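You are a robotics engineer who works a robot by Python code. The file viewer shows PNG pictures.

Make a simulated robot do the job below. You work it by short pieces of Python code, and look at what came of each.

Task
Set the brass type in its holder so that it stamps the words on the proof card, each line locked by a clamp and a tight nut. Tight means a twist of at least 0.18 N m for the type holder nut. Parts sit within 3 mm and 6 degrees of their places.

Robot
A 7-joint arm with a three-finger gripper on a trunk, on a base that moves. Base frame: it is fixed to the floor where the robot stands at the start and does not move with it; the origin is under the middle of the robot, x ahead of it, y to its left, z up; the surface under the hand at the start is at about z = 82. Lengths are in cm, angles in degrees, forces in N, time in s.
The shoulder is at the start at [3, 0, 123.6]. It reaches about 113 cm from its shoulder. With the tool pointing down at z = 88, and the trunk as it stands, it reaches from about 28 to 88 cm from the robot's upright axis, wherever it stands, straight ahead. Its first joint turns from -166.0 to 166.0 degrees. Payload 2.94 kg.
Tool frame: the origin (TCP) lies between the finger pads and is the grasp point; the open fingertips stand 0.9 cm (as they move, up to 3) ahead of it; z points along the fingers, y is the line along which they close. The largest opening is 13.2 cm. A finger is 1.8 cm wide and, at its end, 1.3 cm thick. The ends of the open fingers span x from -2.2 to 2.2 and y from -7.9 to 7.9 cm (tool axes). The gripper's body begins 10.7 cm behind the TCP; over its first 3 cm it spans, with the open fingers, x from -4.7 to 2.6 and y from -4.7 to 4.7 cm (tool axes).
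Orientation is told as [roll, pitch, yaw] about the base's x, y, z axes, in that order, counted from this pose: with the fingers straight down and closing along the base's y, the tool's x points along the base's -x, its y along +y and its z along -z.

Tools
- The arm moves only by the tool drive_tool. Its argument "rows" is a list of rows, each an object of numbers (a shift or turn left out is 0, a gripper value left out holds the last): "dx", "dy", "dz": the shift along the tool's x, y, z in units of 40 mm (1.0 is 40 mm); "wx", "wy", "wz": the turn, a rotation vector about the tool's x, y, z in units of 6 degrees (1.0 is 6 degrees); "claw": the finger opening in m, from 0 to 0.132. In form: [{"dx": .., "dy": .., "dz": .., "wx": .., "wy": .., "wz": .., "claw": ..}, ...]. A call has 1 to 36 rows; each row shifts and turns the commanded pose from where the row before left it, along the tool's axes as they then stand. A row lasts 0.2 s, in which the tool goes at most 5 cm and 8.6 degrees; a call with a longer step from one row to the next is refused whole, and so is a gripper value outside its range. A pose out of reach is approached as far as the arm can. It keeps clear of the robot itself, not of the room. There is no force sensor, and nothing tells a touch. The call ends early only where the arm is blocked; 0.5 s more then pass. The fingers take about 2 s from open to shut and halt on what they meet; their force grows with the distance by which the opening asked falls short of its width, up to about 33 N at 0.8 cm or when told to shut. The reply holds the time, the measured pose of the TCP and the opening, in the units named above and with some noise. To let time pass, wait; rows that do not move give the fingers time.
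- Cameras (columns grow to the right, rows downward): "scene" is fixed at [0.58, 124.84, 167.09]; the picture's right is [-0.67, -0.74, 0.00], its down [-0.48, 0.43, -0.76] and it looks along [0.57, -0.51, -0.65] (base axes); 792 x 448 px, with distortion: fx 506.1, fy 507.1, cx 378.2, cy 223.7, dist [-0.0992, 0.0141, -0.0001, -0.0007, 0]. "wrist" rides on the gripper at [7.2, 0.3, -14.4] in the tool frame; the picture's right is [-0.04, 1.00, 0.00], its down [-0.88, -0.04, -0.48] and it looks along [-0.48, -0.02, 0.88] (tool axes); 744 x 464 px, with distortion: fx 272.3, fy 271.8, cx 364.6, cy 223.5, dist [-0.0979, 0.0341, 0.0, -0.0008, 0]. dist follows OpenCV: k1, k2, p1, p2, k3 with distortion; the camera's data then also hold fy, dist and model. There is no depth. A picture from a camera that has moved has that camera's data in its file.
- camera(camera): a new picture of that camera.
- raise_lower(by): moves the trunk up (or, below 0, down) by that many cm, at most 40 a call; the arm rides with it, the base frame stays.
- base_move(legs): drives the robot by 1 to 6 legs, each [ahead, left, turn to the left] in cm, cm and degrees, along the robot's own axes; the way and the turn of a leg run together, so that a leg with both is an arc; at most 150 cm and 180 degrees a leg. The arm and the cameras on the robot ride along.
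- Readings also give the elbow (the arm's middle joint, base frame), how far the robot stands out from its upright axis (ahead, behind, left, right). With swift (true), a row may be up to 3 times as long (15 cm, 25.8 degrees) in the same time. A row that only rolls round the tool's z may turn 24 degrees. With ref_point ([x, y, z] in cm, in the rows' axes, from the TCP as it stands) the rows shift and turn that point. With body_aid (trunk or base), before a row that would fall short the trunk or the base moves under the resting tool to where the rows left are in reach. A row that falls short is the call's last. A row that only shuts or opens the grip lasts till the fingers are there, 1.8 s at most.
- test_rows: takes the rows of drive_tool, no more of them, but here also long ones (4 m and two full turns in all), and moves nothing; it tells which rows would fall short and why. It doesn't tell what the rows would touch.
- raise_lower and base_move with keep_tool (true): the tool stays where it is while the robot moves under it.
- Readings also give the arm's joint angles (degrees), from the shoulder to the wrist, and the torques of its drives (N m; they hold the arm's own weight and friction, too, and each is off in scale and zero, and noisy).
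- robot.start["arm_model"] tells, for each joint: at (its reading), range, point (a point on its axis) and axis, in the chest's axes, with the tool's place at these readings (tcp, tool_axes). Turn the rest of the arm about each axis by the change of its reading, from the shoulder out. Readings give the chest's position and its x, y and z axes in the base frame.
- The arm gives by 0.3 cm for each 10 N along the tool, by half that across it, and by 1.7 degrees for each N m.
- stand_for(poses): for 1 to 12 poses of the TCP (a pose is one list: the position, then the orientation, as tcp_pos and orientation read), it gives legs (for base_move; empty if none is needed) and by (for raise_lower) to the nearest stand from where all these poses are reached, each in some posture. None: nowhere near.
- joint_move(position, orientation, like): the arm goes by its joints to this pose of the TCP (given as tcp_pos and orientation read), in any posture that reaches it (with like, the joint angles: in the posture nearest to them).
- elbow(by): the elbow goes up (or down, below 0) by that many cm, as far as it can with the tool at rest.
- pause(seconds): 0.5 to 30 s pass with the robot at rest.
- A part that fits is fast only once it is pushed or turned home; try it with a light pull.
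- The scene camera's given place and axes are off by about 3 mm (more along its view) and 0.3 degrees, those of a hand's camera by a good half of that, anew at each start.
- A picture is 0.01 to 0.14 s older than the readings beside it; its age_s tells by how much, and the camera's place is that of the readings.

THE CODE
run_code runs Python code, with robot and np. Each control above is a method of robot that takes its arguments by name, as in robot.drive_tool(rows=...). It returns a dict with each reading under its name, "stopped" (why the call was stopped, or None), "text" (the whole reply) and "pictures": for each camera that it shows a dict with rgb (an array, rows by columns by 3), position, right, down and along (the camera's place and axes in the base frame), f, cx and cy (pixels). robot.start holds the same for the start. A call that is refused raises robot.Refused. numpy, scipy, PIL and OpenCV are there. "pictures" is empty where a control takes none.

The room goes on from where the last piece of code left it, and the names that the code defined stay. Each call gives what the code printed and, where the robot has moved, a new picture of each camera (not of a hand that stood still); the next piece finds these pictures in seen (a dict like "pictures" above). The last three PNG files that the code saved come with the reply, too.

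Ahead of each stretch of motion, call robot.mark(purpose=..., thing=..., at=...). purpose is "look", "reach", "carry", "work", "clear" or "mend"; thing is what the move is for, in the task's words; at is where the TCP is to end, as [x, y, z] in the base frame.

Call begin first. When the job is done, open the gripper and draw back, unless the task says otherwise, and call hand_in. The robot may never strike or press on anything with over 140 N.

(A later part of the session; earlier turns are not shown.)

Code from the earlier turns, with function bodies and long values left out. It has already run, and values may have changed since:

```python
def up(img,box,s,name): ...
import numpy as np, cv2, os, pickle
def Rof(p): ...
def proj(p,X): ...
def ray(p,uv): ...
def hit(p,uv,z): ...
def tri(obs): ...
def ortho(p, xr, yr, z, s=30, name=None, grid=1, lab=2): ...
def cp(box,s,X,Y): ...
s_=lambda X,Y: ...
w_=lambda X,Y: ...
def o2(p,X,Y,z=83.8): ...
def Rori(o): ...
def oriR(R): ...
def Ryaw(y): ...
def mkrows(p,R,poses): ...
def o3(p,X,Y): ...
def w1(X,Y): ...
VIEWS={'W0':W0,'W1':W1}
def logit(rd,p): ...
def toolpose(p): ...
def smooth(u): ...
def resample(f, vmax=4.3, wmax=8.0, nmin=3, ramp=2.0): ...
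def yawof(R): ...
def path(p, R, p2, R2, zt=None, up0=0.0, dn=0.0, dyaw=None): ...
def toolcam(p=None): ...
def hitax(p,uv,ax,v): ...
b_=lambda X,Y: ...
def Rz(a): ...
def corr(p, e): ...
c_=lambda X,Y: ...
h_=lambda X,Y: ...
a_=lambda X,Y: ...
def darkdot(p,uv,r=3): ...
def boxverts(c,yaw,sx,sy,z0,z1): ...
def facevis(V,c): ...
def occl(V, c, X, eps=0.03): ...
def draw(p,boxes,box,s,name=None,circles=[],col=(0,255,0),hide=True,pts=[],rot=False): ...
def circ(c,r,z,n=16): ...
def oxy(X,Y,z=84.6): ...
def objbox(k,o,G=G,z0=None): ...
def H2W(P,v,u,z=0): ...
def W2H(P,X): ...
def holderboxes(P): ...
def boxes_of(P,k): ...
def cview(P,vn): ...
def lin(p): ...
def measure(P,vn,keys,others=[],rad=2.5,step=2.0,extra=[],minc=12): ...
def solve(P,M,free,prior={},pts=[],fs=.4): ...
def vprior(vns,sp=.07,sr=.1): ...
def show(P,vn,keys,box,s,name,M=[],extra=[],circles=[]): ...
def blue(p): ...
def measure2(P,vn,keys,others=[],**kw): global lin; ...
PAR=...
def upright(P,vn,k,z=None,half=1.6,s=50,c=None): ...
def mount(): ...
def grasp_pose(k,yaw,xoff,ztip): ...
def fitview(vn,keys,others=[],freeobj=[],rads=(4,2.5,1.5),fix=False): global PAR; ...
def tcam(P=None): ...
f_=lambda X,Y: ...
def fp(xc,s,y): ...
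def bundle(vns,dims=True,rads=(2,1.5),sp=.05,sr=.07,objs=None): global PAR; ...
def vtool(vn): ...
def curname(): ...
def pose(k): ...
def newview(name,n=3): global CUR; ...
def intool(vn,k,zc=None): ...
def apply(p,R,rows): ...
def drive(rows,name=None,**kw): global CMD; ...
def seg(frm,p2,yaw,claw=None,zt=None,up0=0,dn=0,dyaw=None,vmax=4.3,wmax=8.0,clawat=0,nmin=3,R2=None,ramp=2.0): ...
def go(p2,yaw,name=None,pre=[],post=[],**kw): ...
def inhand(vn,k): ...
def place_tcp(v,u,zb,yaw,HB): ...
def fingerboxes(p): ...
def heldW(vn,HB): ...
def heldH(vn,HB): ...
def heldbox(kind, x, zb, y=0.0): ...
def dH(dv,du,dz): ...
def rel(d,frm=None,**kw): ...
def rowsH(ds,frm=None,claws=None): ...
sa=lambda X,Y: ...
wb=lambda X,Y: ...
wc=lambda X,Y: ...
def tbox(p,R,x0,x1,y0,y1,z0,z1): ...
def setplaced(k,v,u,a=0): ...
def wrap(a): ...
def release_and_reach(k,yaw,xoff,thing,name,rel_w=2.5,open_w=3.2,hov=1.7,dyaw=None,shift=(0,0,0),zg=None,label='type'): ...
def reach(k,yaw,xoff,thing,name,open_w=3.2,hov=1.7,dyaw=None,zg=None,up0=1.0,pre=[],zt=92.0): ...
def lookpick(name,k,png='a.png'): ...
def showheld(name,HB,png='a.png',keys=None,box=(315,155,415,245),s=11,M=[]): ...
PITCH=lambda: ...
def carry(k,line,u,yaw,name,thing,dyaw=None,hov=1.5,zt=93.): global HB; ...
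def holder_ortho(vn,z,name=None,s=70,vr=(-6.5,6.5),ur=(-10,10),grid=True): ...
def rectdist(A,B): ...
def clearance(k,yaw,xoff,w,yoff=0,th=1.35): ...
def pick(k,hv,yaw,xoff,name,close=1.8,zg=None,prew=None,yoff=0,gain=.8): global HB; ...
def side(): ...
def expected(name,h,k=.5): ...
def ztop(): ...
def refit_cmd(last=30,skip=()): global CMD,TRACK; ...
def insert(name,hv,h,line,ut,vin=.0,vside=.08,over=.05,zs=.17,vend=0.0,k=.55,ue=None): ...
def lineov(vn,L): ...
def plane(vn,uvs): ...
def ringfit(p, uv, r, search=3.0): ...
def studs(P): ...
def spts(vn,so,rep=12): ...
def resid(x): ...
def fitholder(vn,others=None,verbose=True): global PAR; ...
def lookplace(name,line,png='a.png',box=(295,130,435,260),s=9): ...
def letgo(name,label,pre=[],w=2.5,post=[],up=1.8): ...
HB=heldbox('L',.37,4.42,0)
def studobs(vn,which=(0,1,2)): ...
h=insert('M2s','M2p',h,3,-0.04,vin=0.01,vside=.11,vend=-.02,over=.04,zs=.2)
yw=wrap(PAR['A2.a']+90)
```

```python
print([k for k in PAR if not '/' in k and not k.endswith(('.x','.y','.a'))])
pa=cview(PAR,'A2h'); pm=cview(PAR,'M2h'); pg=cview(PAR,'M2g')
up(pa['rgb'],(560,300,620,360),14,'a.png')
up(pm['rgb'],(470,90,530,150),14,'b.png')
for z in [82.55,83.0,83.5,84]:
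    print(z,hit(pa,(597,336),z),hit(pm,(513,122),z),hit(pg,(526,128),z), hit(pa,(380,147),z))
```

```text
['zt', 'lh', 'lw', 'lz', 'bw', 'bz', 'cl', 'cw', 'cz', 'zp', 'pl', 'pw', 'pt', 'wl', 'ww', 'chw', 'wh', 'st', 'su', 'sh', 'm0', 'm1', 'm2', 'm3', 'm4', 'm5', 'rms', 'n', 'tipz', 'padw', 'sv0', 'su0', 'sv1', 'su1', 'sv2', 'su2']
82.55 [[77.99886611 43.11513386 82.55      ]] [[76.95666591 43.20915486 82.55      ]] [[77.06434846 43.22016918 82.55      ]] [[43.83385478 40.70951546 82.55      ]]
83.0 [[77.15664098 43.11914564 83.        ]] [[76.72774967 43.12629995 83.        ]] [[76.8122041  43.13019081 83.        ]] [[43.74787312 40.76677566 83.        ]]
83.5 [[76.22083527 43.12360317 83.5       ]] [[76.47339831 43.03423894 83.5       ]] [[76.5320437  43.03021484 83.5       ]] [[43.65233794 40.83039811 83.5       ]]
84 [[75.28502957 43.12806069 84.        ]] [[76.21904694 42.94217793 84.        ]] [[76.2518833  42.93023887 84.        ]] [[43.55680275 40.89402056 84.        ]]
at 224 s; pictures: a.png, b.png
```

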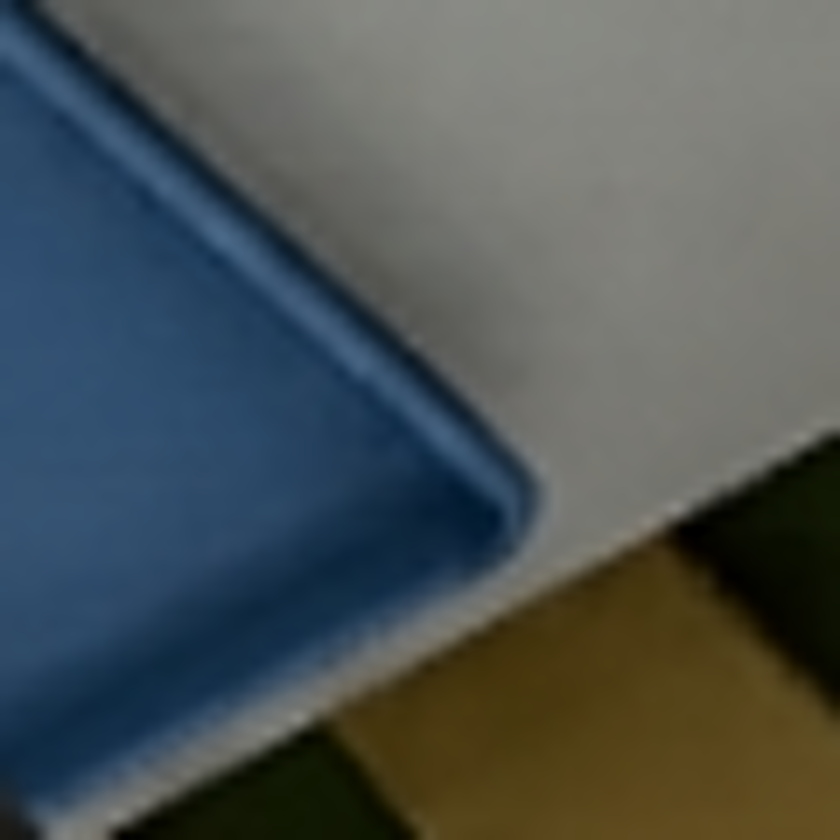

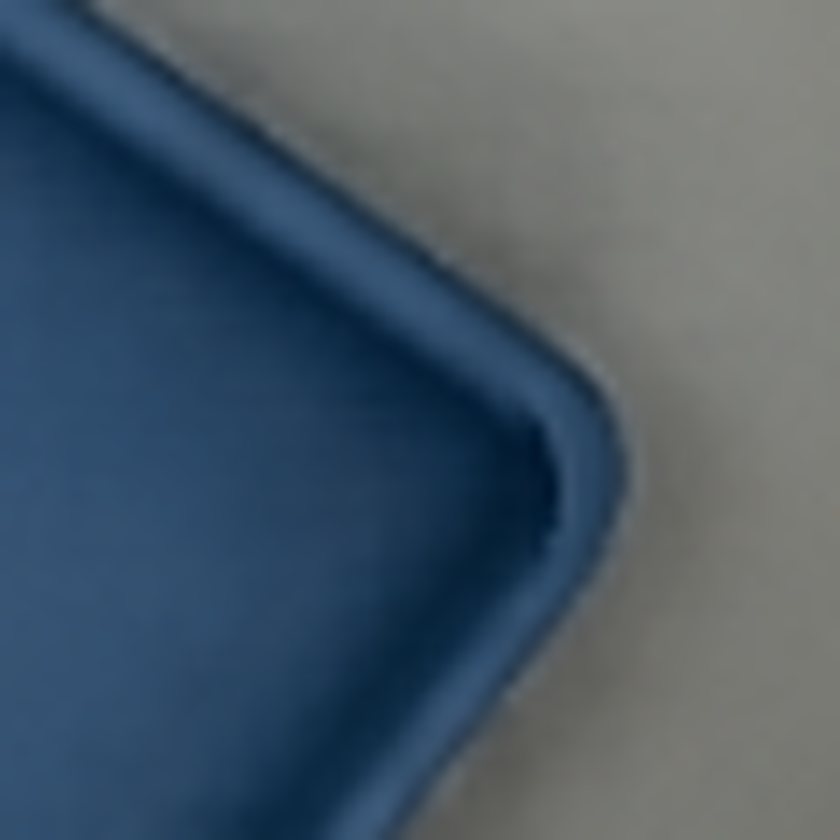

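```python
print(tri([(pa,(596.6,335.6)),(pm,(511.6,123.1))]))
print(list(VIEWS.keys()))
for vn in VIEWS:
    try:
        p=cview(PAR,vn)
    except Exception as e:
        continue
    if p['position'][1]<30:
        print(vn,np.round(p['position'],1),np.round(proj(p,np.array([[45.3,41,83.5]])),1))
```

```text
(array([76.6093161 , 43.04853469, 83.21275433]), [array([-0.72,  0.14]), array([ 0.91, -0.72])])
['W0', 'W1', 'W2', 'W3', 'T', 'W4', 'W5', 'W6', 'W7', 'W8', 'W9', 'W10', 'W11', 'W12', 'E3h', 'E3g', 'E3p', 'E3q', 'E3s', 'E3rd', 'E3r', 'Th', 'Tg', 'Tp', 'Ts', 'Trd', 'Tr', 'E2h', 'E2g', 'E2p', 'E2s', 'E2rd', 'E2r', 'Fh', 'Fg', 'Fp', 'Fs', 'Frd', 'Fr', 'b2h', 'b2g', 'b2p', 'b2s', 'b2rd', 'b2r', 'Bh', 'Bg', 'Bp', 'Bs', 'Brd', 'Br', 'Oh', 'Og', 'Op', 'Os', 'Ord', 'Or', 'N2h', 'N2g', 'N2p', 'N2s', 'N2rd', 'N2r', 'N1h', 'N1g', 'N1p', 'N1s', 'N1rd', 'N1r', 'E1h', 'E1g', 'E1p', 'E1s', 'E1rd', 'E1r', 'M1h', 'M1g', 'M1p', 'M1s', 'M1rd', 'M1r', 'A1h', 'A1g', 'A1p', 'A1s', 'A1rd', 'A1r', 'M2h', 'M2g', 'M2p', 'M2s', 'M2rd', 'M2r', 'A2h']
T [  7.1   0.5 -14.2] [[513.2 -87.2]]
E3h [ 73.5  22.7 102.9] [[-75657.2 -96460.8]]
E3g [ 73.4  22.5 101.1] [[-363903.  -456616.6]]
Th [ 68.2  28.8 102.7] [[-183.7  -69.6]]
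Tg [ 68.2  28.6 101.2] [[-331.5 -137.7]]
E2h [ 48.9   8.5 102.8] [[471.5 369.3]]
E2g [ 48.5   8.  101.1] [[472.8 385.5]]
Fh [ 34.9  22.7 102.9] [[723.1  16.9]]
Fg [ 34.8  22.8 101. ] [[781.    1.1]]
b2h [ 36.6  17.2 102.6] [[508.2 314. ]]
b2g [ 36.6  17.3 100.9] [[517.4 325.8]]
Bh [ 68.8  20.  102.7] [[1206.5 -123. ]]
Bg [ 68.8  19.9 101. ] [[1536.  -236.3]]
Oh [ 66.7  14.  102.8] [[669.6 280.4]]
Og [ 66.6  14.1 101. ] [[691.  290.3]]
N2h [ 44.7  14.  102.6] [[1093.2 -195.1]]
N2g [ 44.9  13.9 101.1] [[1321.9 -298.3]]
N1h [ 41.8  16.4 102.7] [[ 1999.3 -1536.7]]
N1g [ 41.9  16.5 101. ] [[ 3299. -2778.]]
M1h [ 51.6   9.7 102.7] [[513.5 351.4]]
M1g [ 51.9   9.4 101.2] [[518.9 364.8]]
at 224 s; pictures: none, as the robot has not moved
```

```python
yw=wrap(PAR['A2.a']+90)
pick('A2','A2h',yw,0.2,'A2g',close=1.8,gain=.7)
print(HB[0],HB[2])
```

```text
delta [ 0.15  0.07 -1.77]
A2g t 226.3 stop None tcp [45.15 38.05 86.83] [ 1.000e-02 -1.000e-01 -4.437e+01] w 2.0 q [-6.1, 18.3, 42.3, 103.6, -0.3, 15.5, 50.7] tq [0.2, -24.3, -16.02, -4.51, 0.16, 0.03, 0.02]
   cmd [45.11 38.11 86.81] [  0.     0.   -44.13] err [ 0.04 -0.07  0.02] [ 0.01 -0.1  -0.25] rows 5
A2g rms 0.18 220.0 {'A2g/0': -0.04, 'A2g/1': -0.08, 'A2g/2': -0.1, 'A2g/3': -0.02, 'A2g/4': 0.08, 'A2g/5': -0.02}
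vis tcp [45.08 37.95 86.72] [ -0.05  -0.06 -44.39] vis-cmd [-0.02 -0.16 -0.09] in tool (if not shifted) (array([ 0.4 , -0.05,  2.08]), np.float64(179.7))
in hand [ 0.4  -0.05  4.17]
[-0.38417602 -0.99002658  4.17231626] [1.18948982 0.99002658 4.17231626]
at 226 s; pictures: scene, wrist, a.png
```

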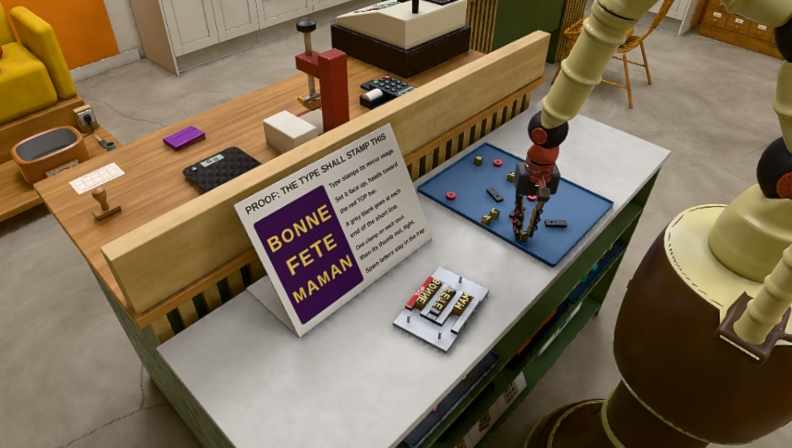

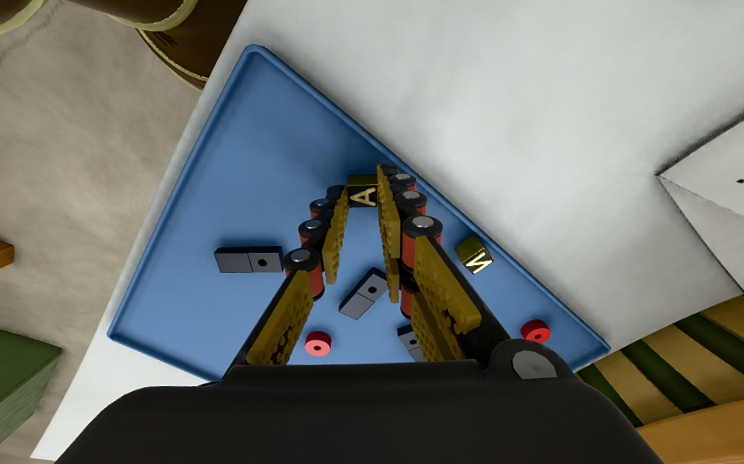

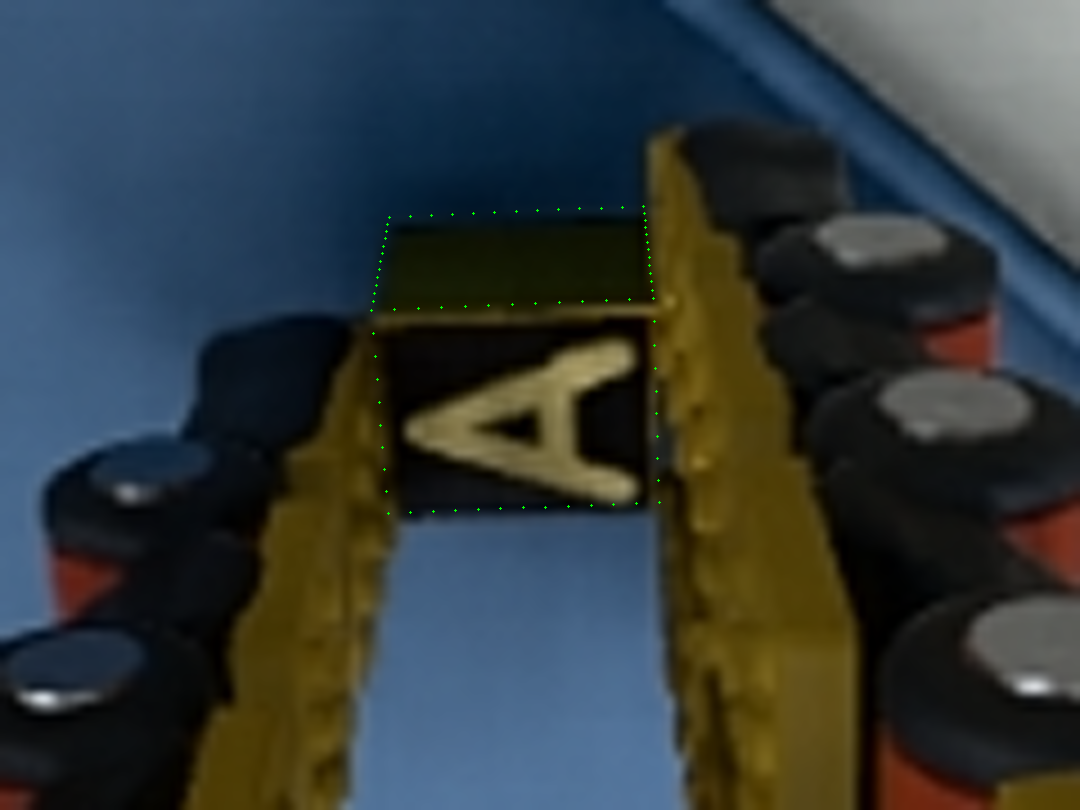

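```python
HB=heldbox('L',0.34,4.2)
h=carry('A2',3,1.56+0.45,PAR['H.a']+90,'A2p','brass type A',hov=1.55)
print(h)
```

```text
A2p t 231.2 stop None tcp [39.54 69.87 88.99] [  0.22   0.3  103.44] w 2.0 q [-43.7, 24.2, 36.8, 93.1, -0.2, 25.8, -59.6] tq [0.37, -28.43, -18.09, -6.72, 0.25, 0.0, 0.0]
   cmd [39.43 70.08 88.99] [  0.     0.   103.58] err [ 0.11 -0.22  0.  ] [ 0.22  0.3  -0.14] rows 22
A2p rms 0.34 [0.01, 0.09, -0.13, -0.03, 0.01, -0.0] studs [(1, [-0.2, 0.4])]
held v,u,z,yaw [ 0.06  1.97  1.37 -0.15] vis-cmd inH [ 0.08 -0.15 -0.13] [  0.23   0.33 103.44]
[ 0.05588519  1.97        1.37       -0.15      ]
at 231 s; pictures: scene, wrist, a.png
```

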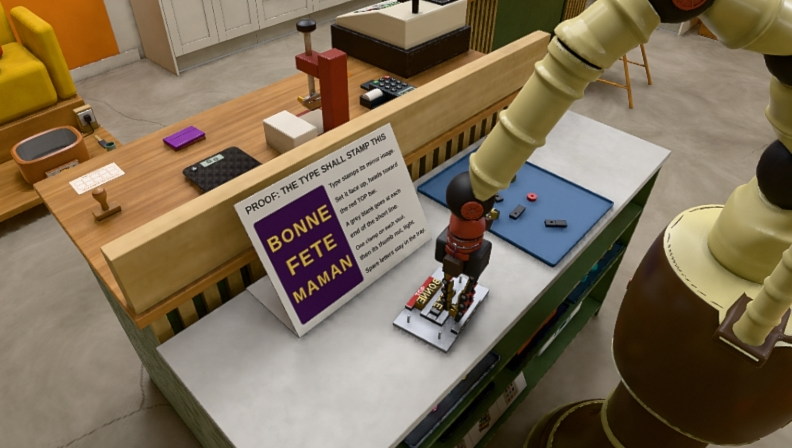

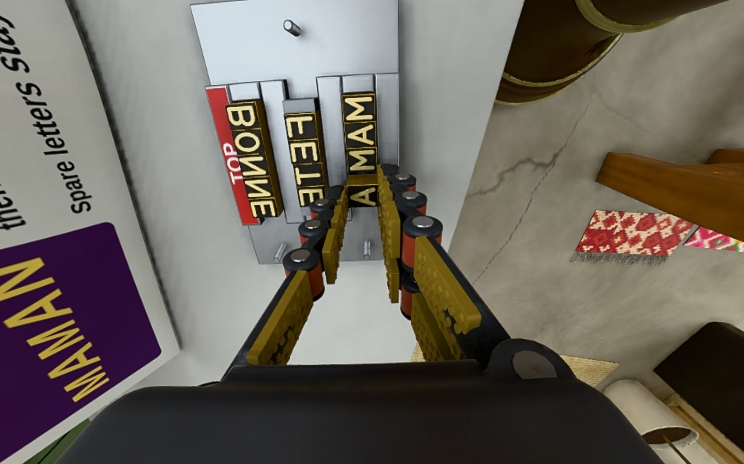

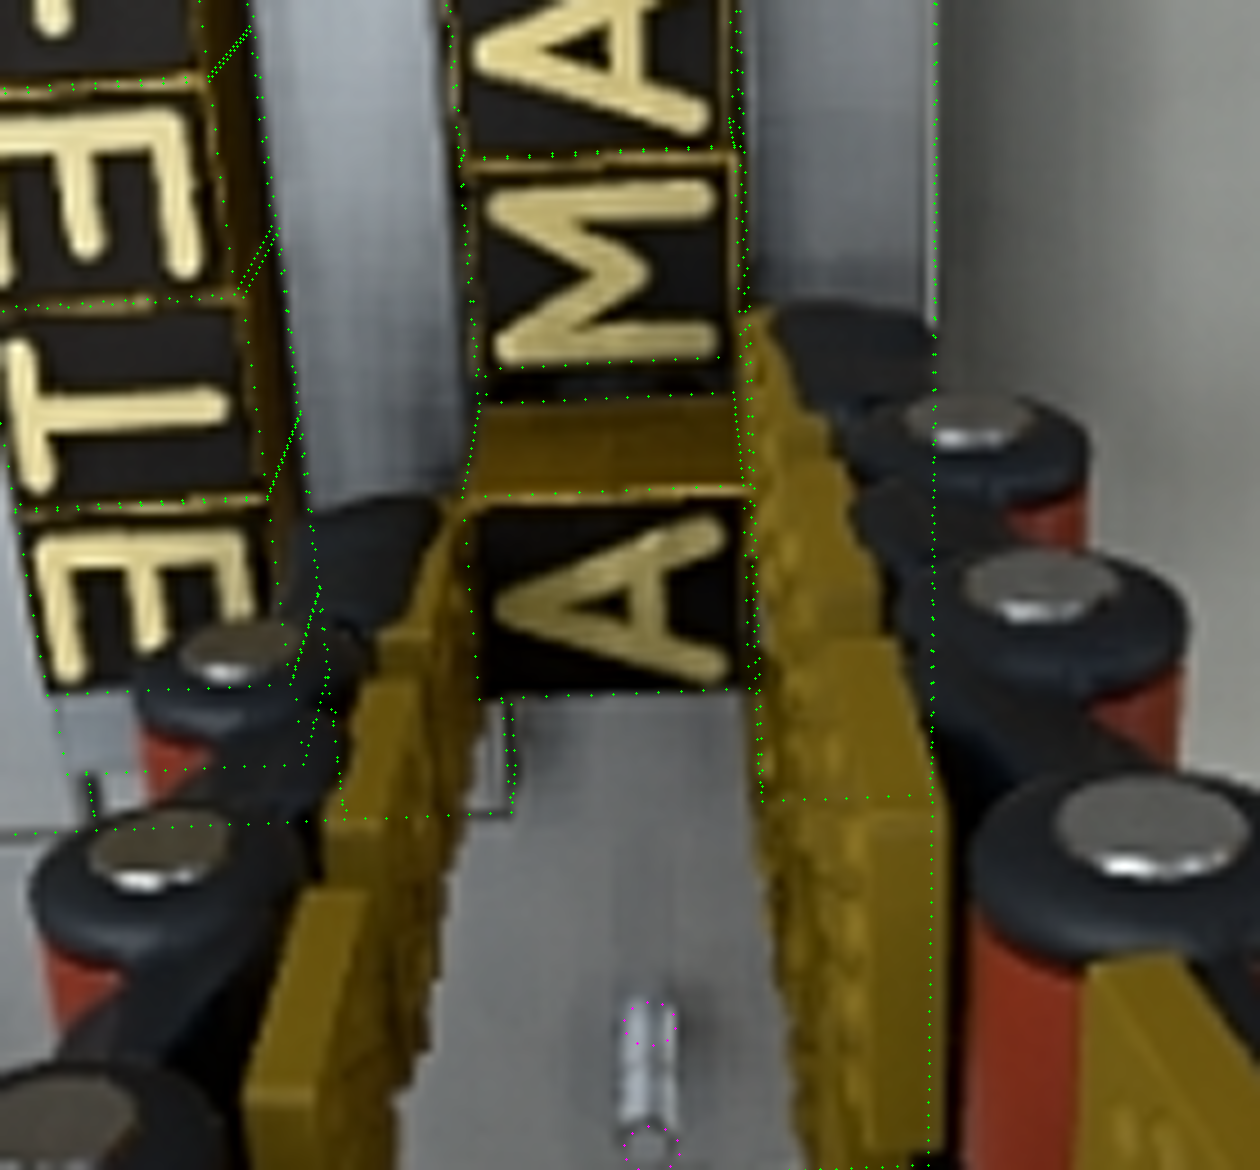

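```python
h=insert('A2s','A2p',h,3,1.56,vin=0.01,vside=.11,vend=-.02,over=.04,zs=.2)
print(h)
```

```text
expected now [0.02 1.98 1.45]
A2s t 233.0 stop None tcp [39.57 69.59 87.68] [-5.0000e-02 -2.0000e-02  1.0352e+02] w 2.0 q [-43.4, 25.1, 37.5, 92.9, -0.1, 24.2, -60.0] tq [0.65, -27.14, -17.44, -5.56, 0.21, 0.76, 0.03]
   cmd [39.54 69.63 87.73] [  0.     0.   103.58] err [ 0.04 -0.04 -0.05] [-0.05 -0.02 -0.07] rows 8
A2s rms 0.33 [-0.01, -0.06, -0.05, -0.09, 0.0, -0.06] studs [(1, [-0.1, 0.4])]
held v,u,z,yaw [-0.    1.55  0.12 -0.13] vis-cmd inH [ 0.01 -0.13 -0.12] [-3.0000e-02  7.0000e-02  1.0345e+02]
[-0.00411481  1.55        0.12       -0.13      ]
at 233 s; pictures: scene, wrist, a.png
```

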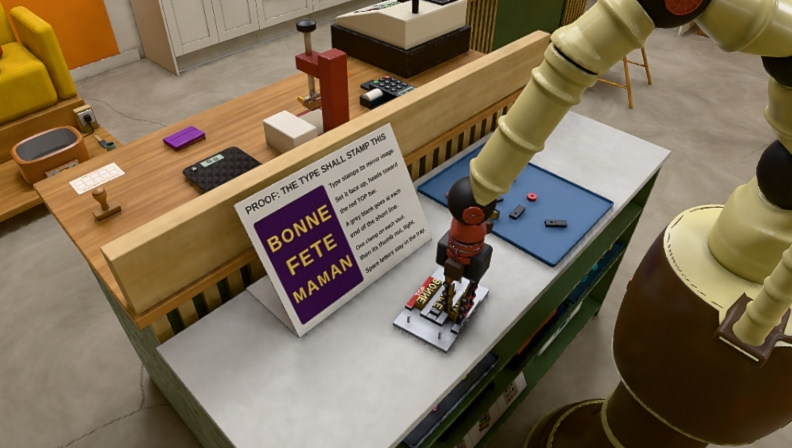

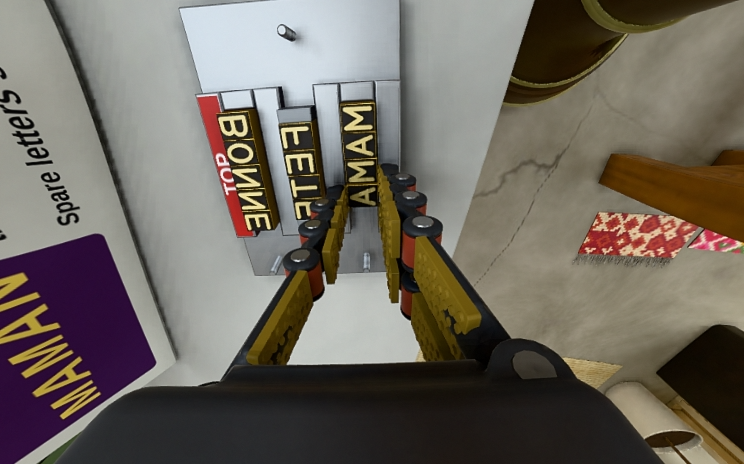

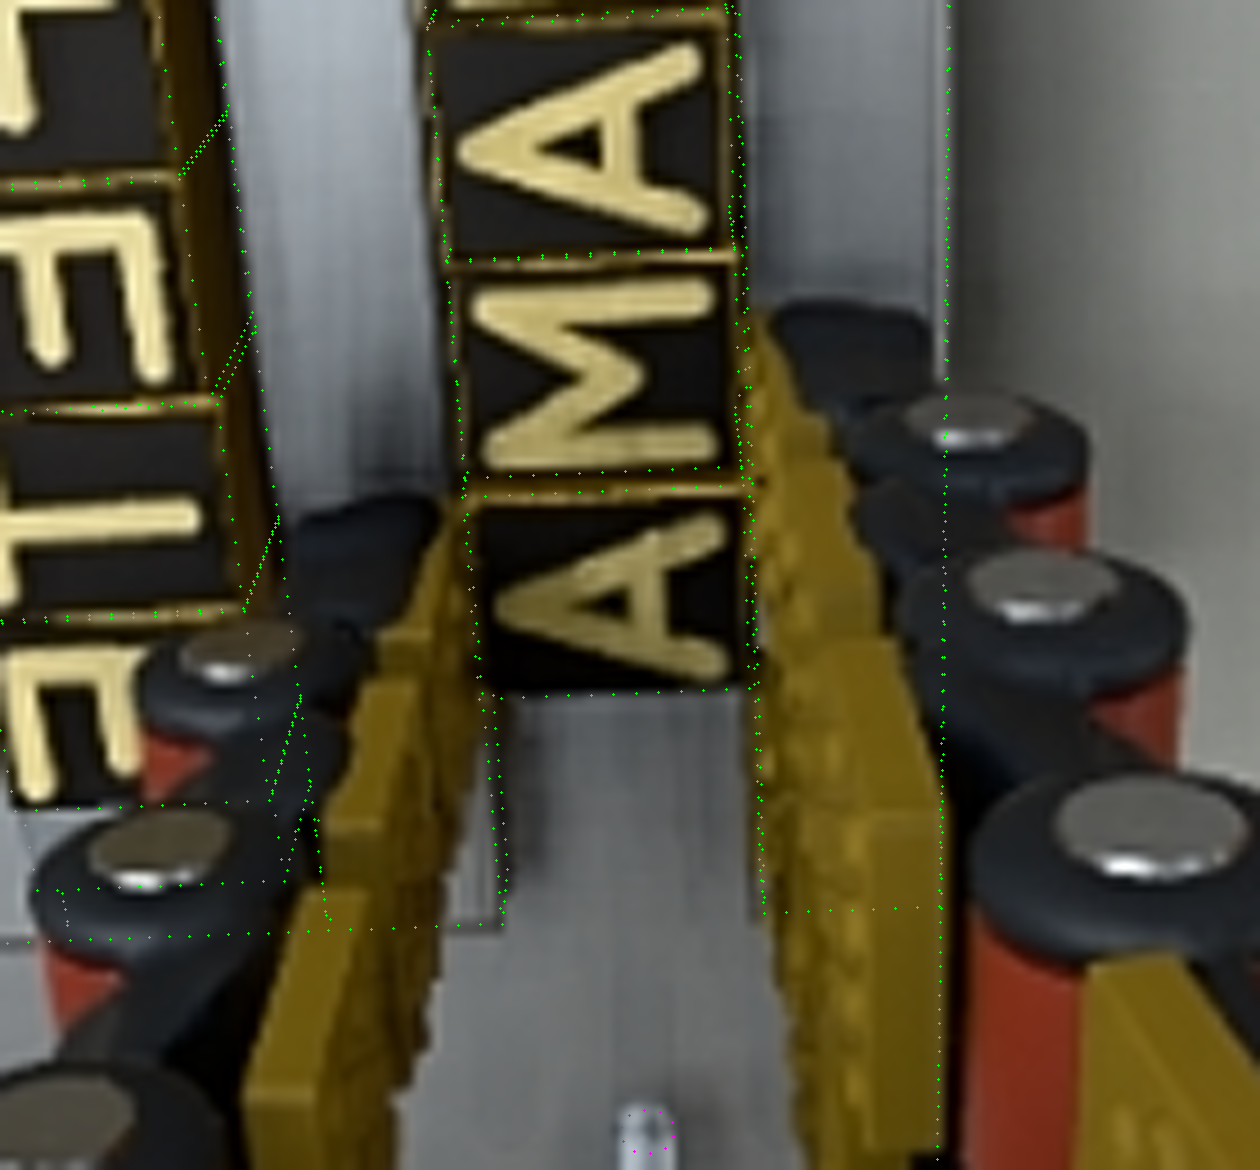

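```python
print(pose('N3'),pose('L'))
for w in [2.4,2.6,2.9]:
  for xo in [-0.2,0,0.2,0.35]:
    print(w,xo,clearance('N3',PAR['N3.a']-90,xo,w))
pa=cview(PAR,'M2g')
ortho(cview(PAR,'A1h'),(49,61),(33,45),PAR['zt']+PAR['lz'],s=60,name='a.png')
```

```text
[54.71, 40.24, 88.38] [54.9, 36.61, 181.48]
2.4 -0.2 [(np.float64(0.26), 'single', 'L'), (np.float64(3.98), 'pair', 'L')]
2.4 0 [(np.float64(0.25), 'single', 'L'), (np.float64(3.98), 'pair', 'L')]
2.4 0.2 [(np.float64(0.24), 'single', 'L'), (np.float64(3.98), 'pair', 'L')]
2.4 0.35 [(np.float64(0.23), 'single', 'L'), (np.float64(3.98), 'pair', 'L')]
2.6 -0.2 [(np.float64(0.16), 'single', 'L'), (np.float64(4.08), 'pair', 'L')]
2.6 0 [(np.float64(0.15), 'single', 'L'), (np.float64(4.08), 'pair', 'L')]
2.6 0.2 [(np.float64(0.14), 'single', 'L'), (np.float64(4.08), 'pair', 'L')]
2.6 0.35 [(np.float64(0.13), 'single', 'L'), (np.float64(4.08), 'pair', 'L')]
2.9 -0.2 [(np.float64(0.01), 'single', 'L'), (np.float64(4.23), 'pair', 'L')]
2.9 0 [(np.float64(0.0), 'single', 'L'), (np.float64(4.23), 'pair', 'L')]
2.9 0.2 [(np.float64(-0.01), 'single', 'L'), (np.float64(4.23), 'pair', 'L')]
2.9 0.35 [(np.float64(-0.02), 'single', 'L'), (np.float64(4.23), 'pair', 'L')]
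at 233 s; pictures: a.png
```

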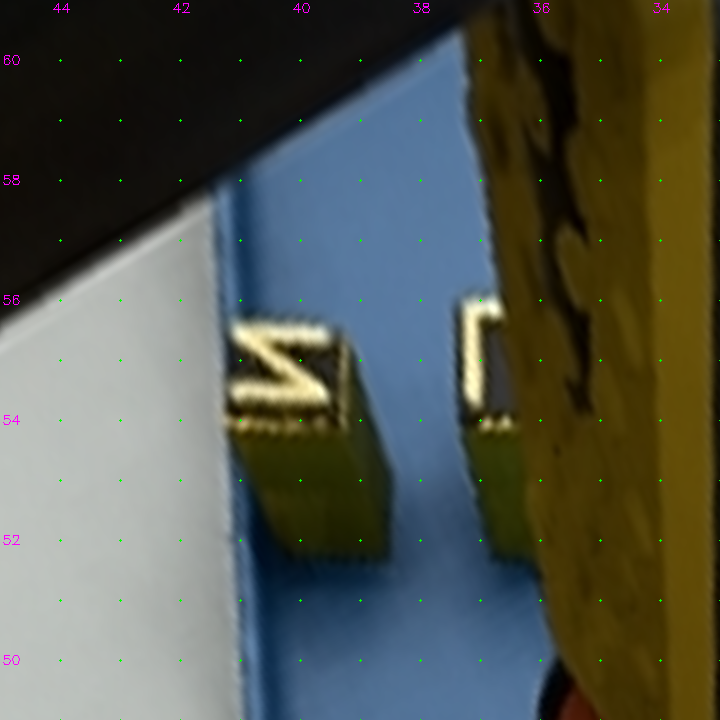

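```python
setplaced('A2',-PITCH(),1.56)
letgo('A2r','brass type A',pre=rowsH([(0.0,0.0,-0.12)]),w=2.4)
yw=wrap(PAR['N3.a']-90)
reach('N3',yw,0.15,'brass type N','N3h',open_w=2.7,hov=1.55)
lookpick('N3h','N3')
```

```text
A2rd t 233.4 stop None tcp [39.58 69.59 87.63] [-2.0000e-02 -2.0000e-02  1.0351e+02] w 2.0 q [-43.3, 25.2, 37.5, 92.8, -0.1, 24.2, -60.0] tq [0.86, -26.62, -16.43, -5.04, 0.19, 0.65, -0.02]
   cmd [39.54 69.63 87.61] [  0.     0.   103.58] err [ 0.04 -0.05  0.02] [-0.02 -0.02 -0.08] rows 1
A2r t 235.1 stop None tcp [39.62 69.61 89.25] [  0.12   0.15 103.35] w 2.33 q [-43.3, 23.6, 36.8, 93.5, -0.1, 25.9, -60.0] tq [0.48, -27.24, -18.15, -6.75, 0.23, 0.18, -0.04]
   cmd [39.54 69.63 89.41] [  0.     0.   103.58] err [ 0.09 -0.02 -0.16] [ 0.12  0.15 -0.24] rows 5
A2r rms 0.35 [0.01, -0.01, 0.01, -0.08, -0.04, -0.04] studs [(1, [-0.2, 0.1])]
N3h t 238.7 stop None tcp [54.98 39.95 88.48] [-0.24  0.01 -2.  ] w 2.7 q [-7.1, 25.7, 36.7, 90.9, -0.3, 26.4, 9.4] tq [0.2, -29.4, -18.49, -6.79, 0.12, -0.02, 0.03]
   cmd [54.86 40.24 88.43] [ 0.    0.   -1.62] err [ 0.12 -0.29  0.05] [-0.24  0.01 -0.39] rows 16
N3h rms 0.25 407.0 {'N3h/0': -0.05, 'N3h/1': 0.03, 'N3h/2': -0.08, 'N3h/3': 0.08, 'N3h/4': 0.01, 'N3h/5': 0.04}
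N3h rms 0.22 29.0 {'N3.x': 54.7, 'N3.y': 40.27, 'N3.a': 88.4}
vis tcp [54.93 40.   88.4 ] [-0.16  0.02 -1.96] vis-cmd [ 0.07 -0.23 -0.03] in tool (array([0.24, 0.27, 3.75]), np.float64(-0.4))
at 239 s; pictures: scene, wrist, a.png
```

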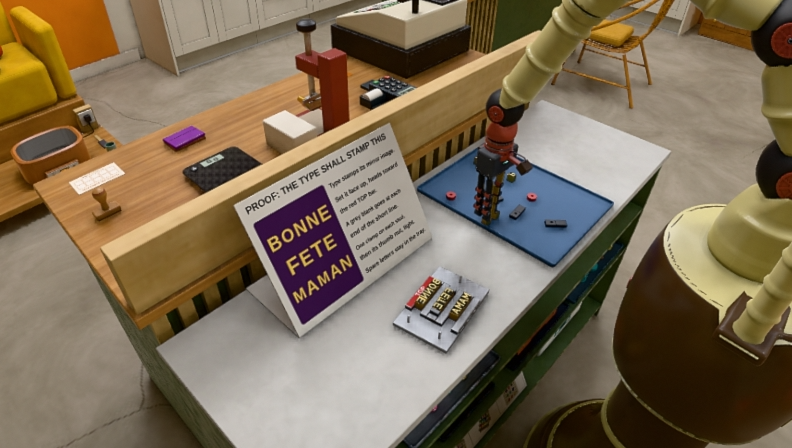

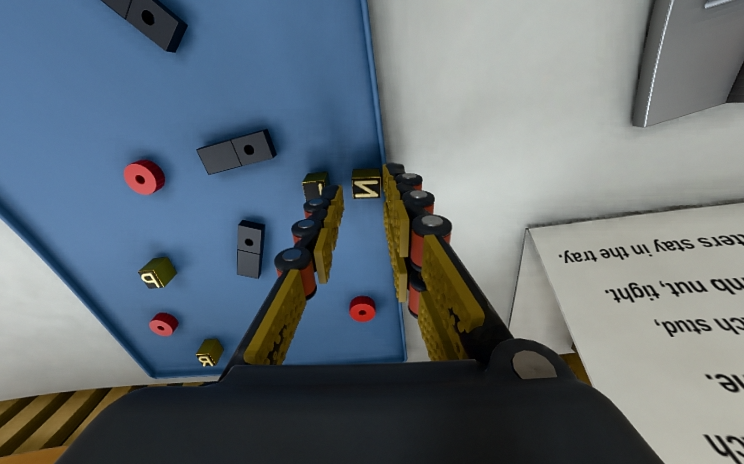

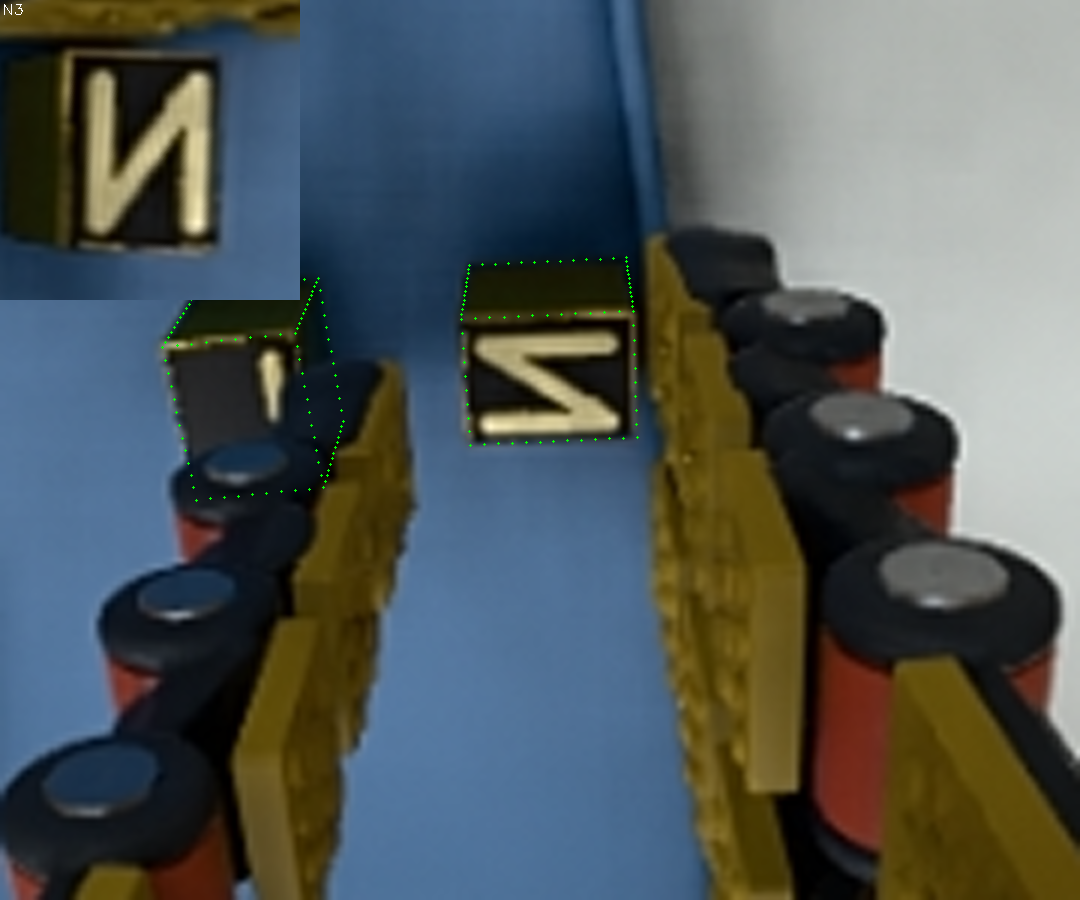

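```python
robot.mark(purpose='reach',thing='brass type N',at=[54.85,40.37,86.9])
drive(rel(np.array([-0.05,0.37,-0.3])),'N3i')
lookpick('N3i','N3')
```

```text
N3i t 239.5 stop None tcp [54.66 40.3  88.22] [-0.24 -0.01 -1.88] w 2.7 q [-7.5, 25.9, 36.9, 91.0, -0.5, 26.0, 9.8] tq [0.67, -28.91, -18.47, -6.97, 0.25, -0.03, -0.06]
   cmd [54.81 40.61 88.13] [ 0.    0.   -1.62] err [-0.15 -0.3   0.09] [-0.24 -0.01 -0.26] rows 3
N3i rms 0.24 412.0 {'N3i/0': 0.05, 'N3i/1': -0.01, 'N3i/2': -0.09, 'N3i/3': 0.05, 'N3i/4': -0.07, 'N3i/5': 0.07}
N3i rms 0.33 36.0 {'N3.x': 54.69, 'N3.y': 40.24, 'N3.a': 87.3}
vis tcp [54.73 40.31 88.14] [-0.19 -0.08 -1.81] vis-cmd [-0.08 -0.29  0.01] in tool (array([ 0.05, -0.07,  3.5 ]), np.float64(0.9))
at 239 s; pictures: scene, wrist, a.png
```

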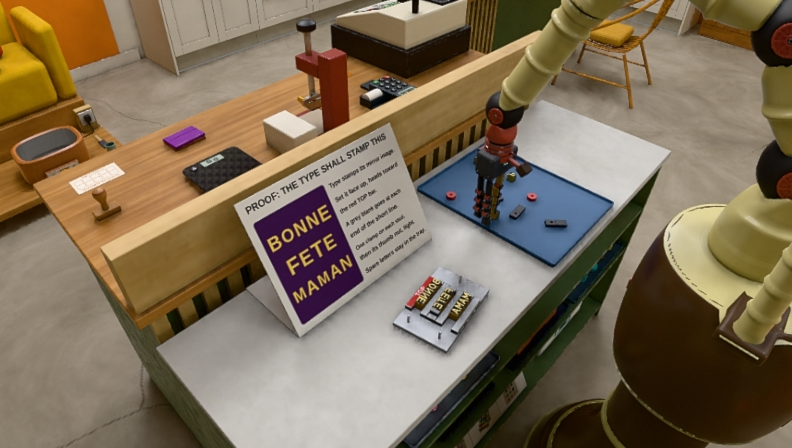

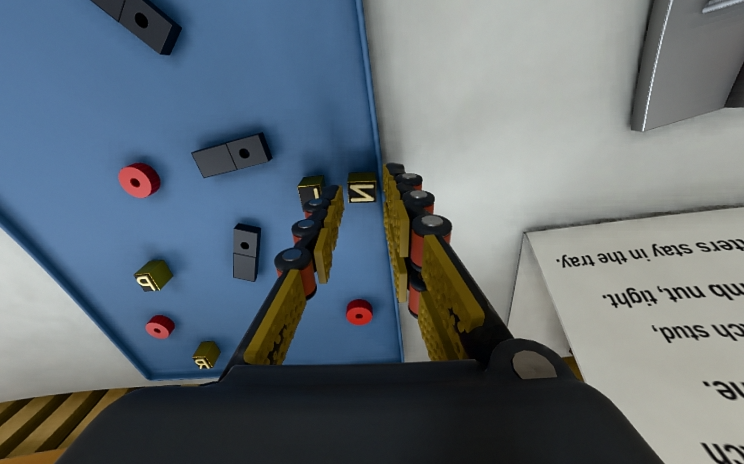

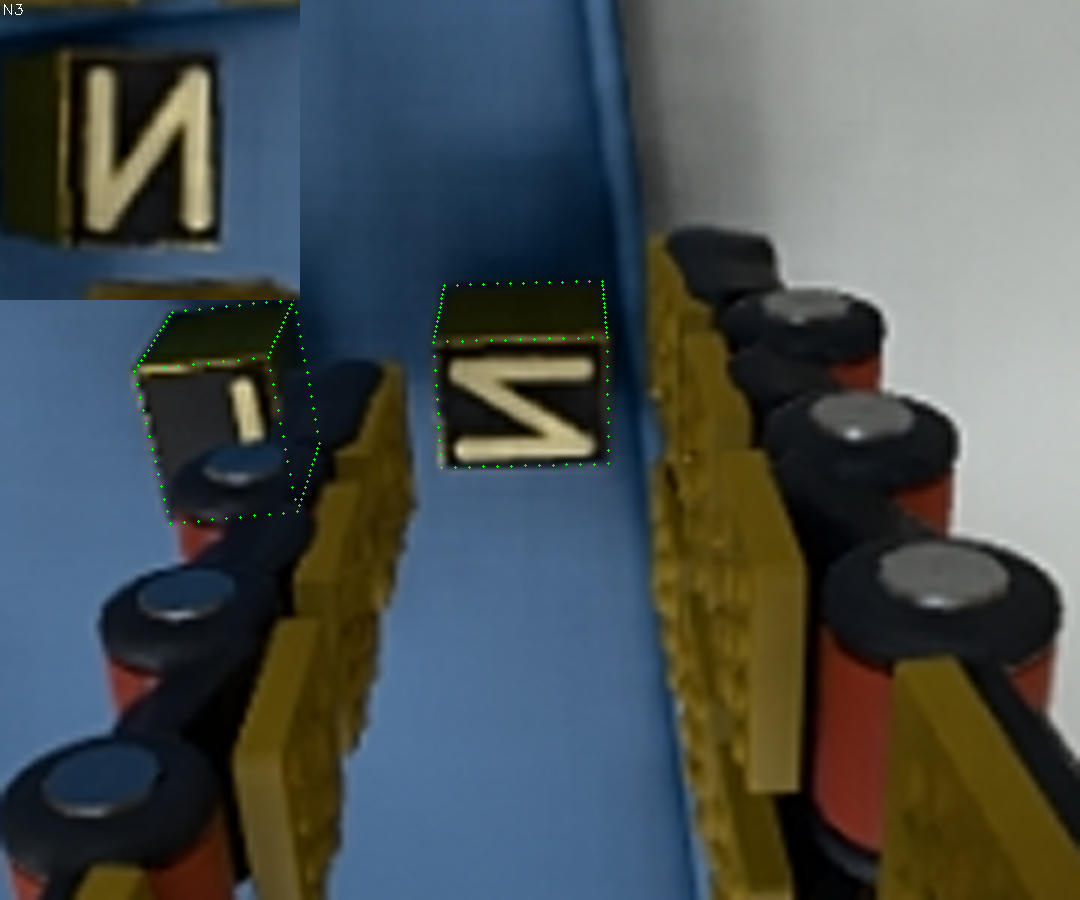

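```python
PAR['N3.a']=88.2
pick('N3','N3i',wrap(PAR['N3.a']-90),0.14,'N3g',close=1.8,gain=.7,yoff=-0.07)
print(HB[0],HB[2])
```

```text
delta [ 0.07 -0.1  -1.26]
N3g t 241.5 stop None tcp [54.79 40.1  86.88] [-0.2  -0.   -2.05] w 2.0 q [-7.3, 27.2, 37.3, 90.2, -0.5, 25.1, 9.7] tq [0.53, -29.67, -18.3, -6.58, 0.26, -0.03, -0.04]
   cmd [54.88 40.44 86.87] [ 0.   0.  -1.8] err [-0.09 -0.33  0.01] [-0.2  -0.   -0.25] rows 7
N3g rms 0.23 418.0 {'N3g/0': 0.01, 'N3g/1': -0.02, 'N3g/2': -0.05, 'N3g/3': 0.0, 'N3g/4': 0.0, 'N3g/5': 0.15}
vis tcp [54.8  40.1  86.83] [-0.2   0.   -1.89] vis-cmd [-0.08 -0.34 -0.04] in tool (if not shifted) (array([0.12, 0.14, 2.18]), np.float64(-0.1))
in hand [0.12 0.15 4.28]
[-0.67116242 -0.99002658  4.2797088 ] [0.90250342 0.99002658 4.2797088 ]
at 242 s; pictures: scene, wrist, a.png
```

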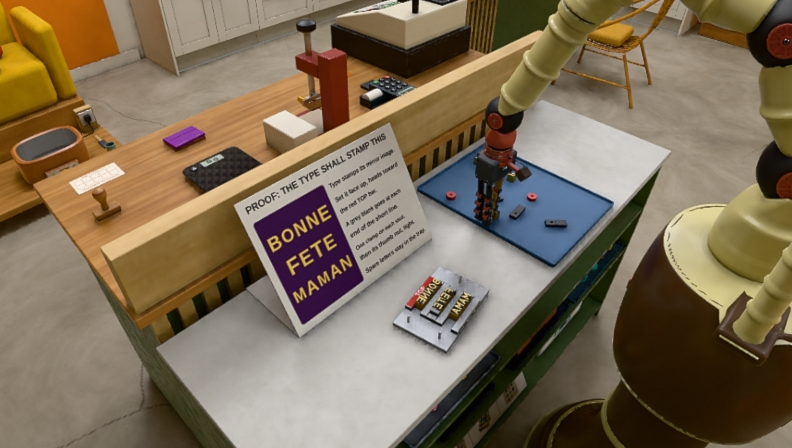

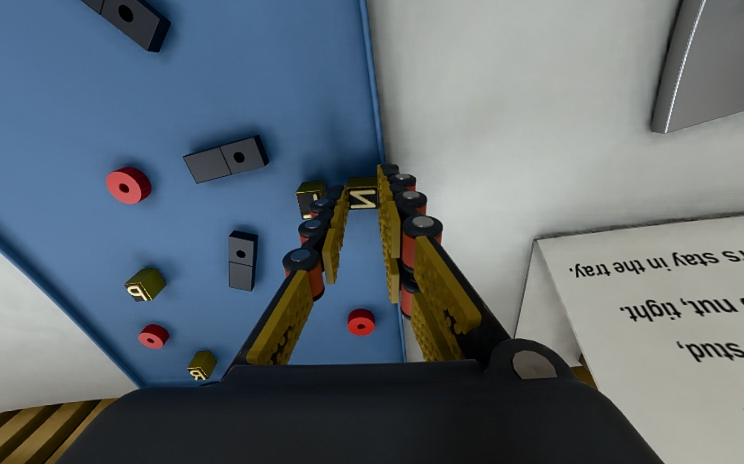

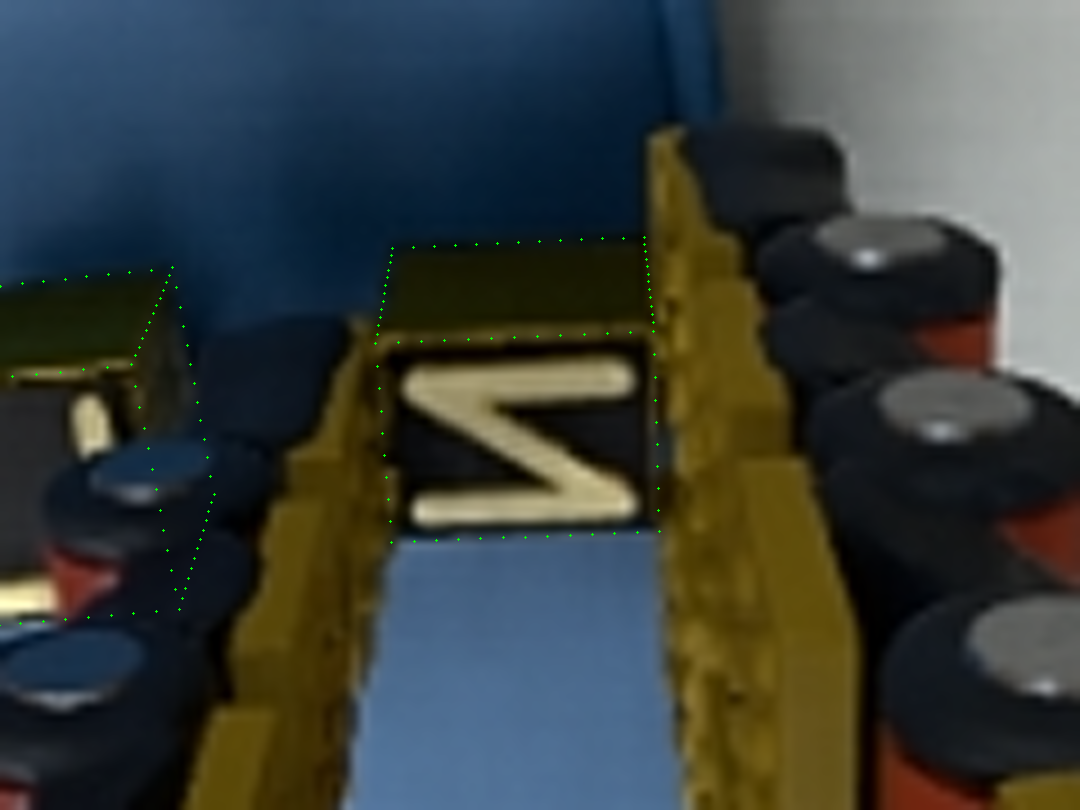

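```python
HB=heldbox('L',0.14,4.28)
h=carry('N3',3,3.16+0.45,PAR['H.a']+90,'N3p','brass type N',hov=1.55)
print(h)
```

```text
N3p t 245.3 stop None tcp [39.33 71.26 89.2 ] [ 7.0000e-02 -1.8000e-01  1.0339e+02] w 2.0 q [-44.9, 24.2, 37.0, 91.8, 0.4, 26.6, -58.9] tq [0.06, -29.06, -18.71, -6.85, 0.23, 0.0, -0.04]
   cmd [39.1  71.44 89.07] [  0.     0.   103.58] err [ 0.23 -0.19  0.14] [ 0.07 -0.18 -0.19] rows 17
N3p rms 0.32 [-0.11, 0.03, -0.1, -0.02, 0.03, -0.05] studs []
held v,u,z,yaw [ 0.06  3.57  1.53 -0.24] vis-cmd inH [ 0.07 -0.19  0.04] [  0.11  -0.17 103.34]
[ 0.05588519  3.57        1.53       -0.24      ]
at 245 s; pictures: scene, wrist, a.png
```

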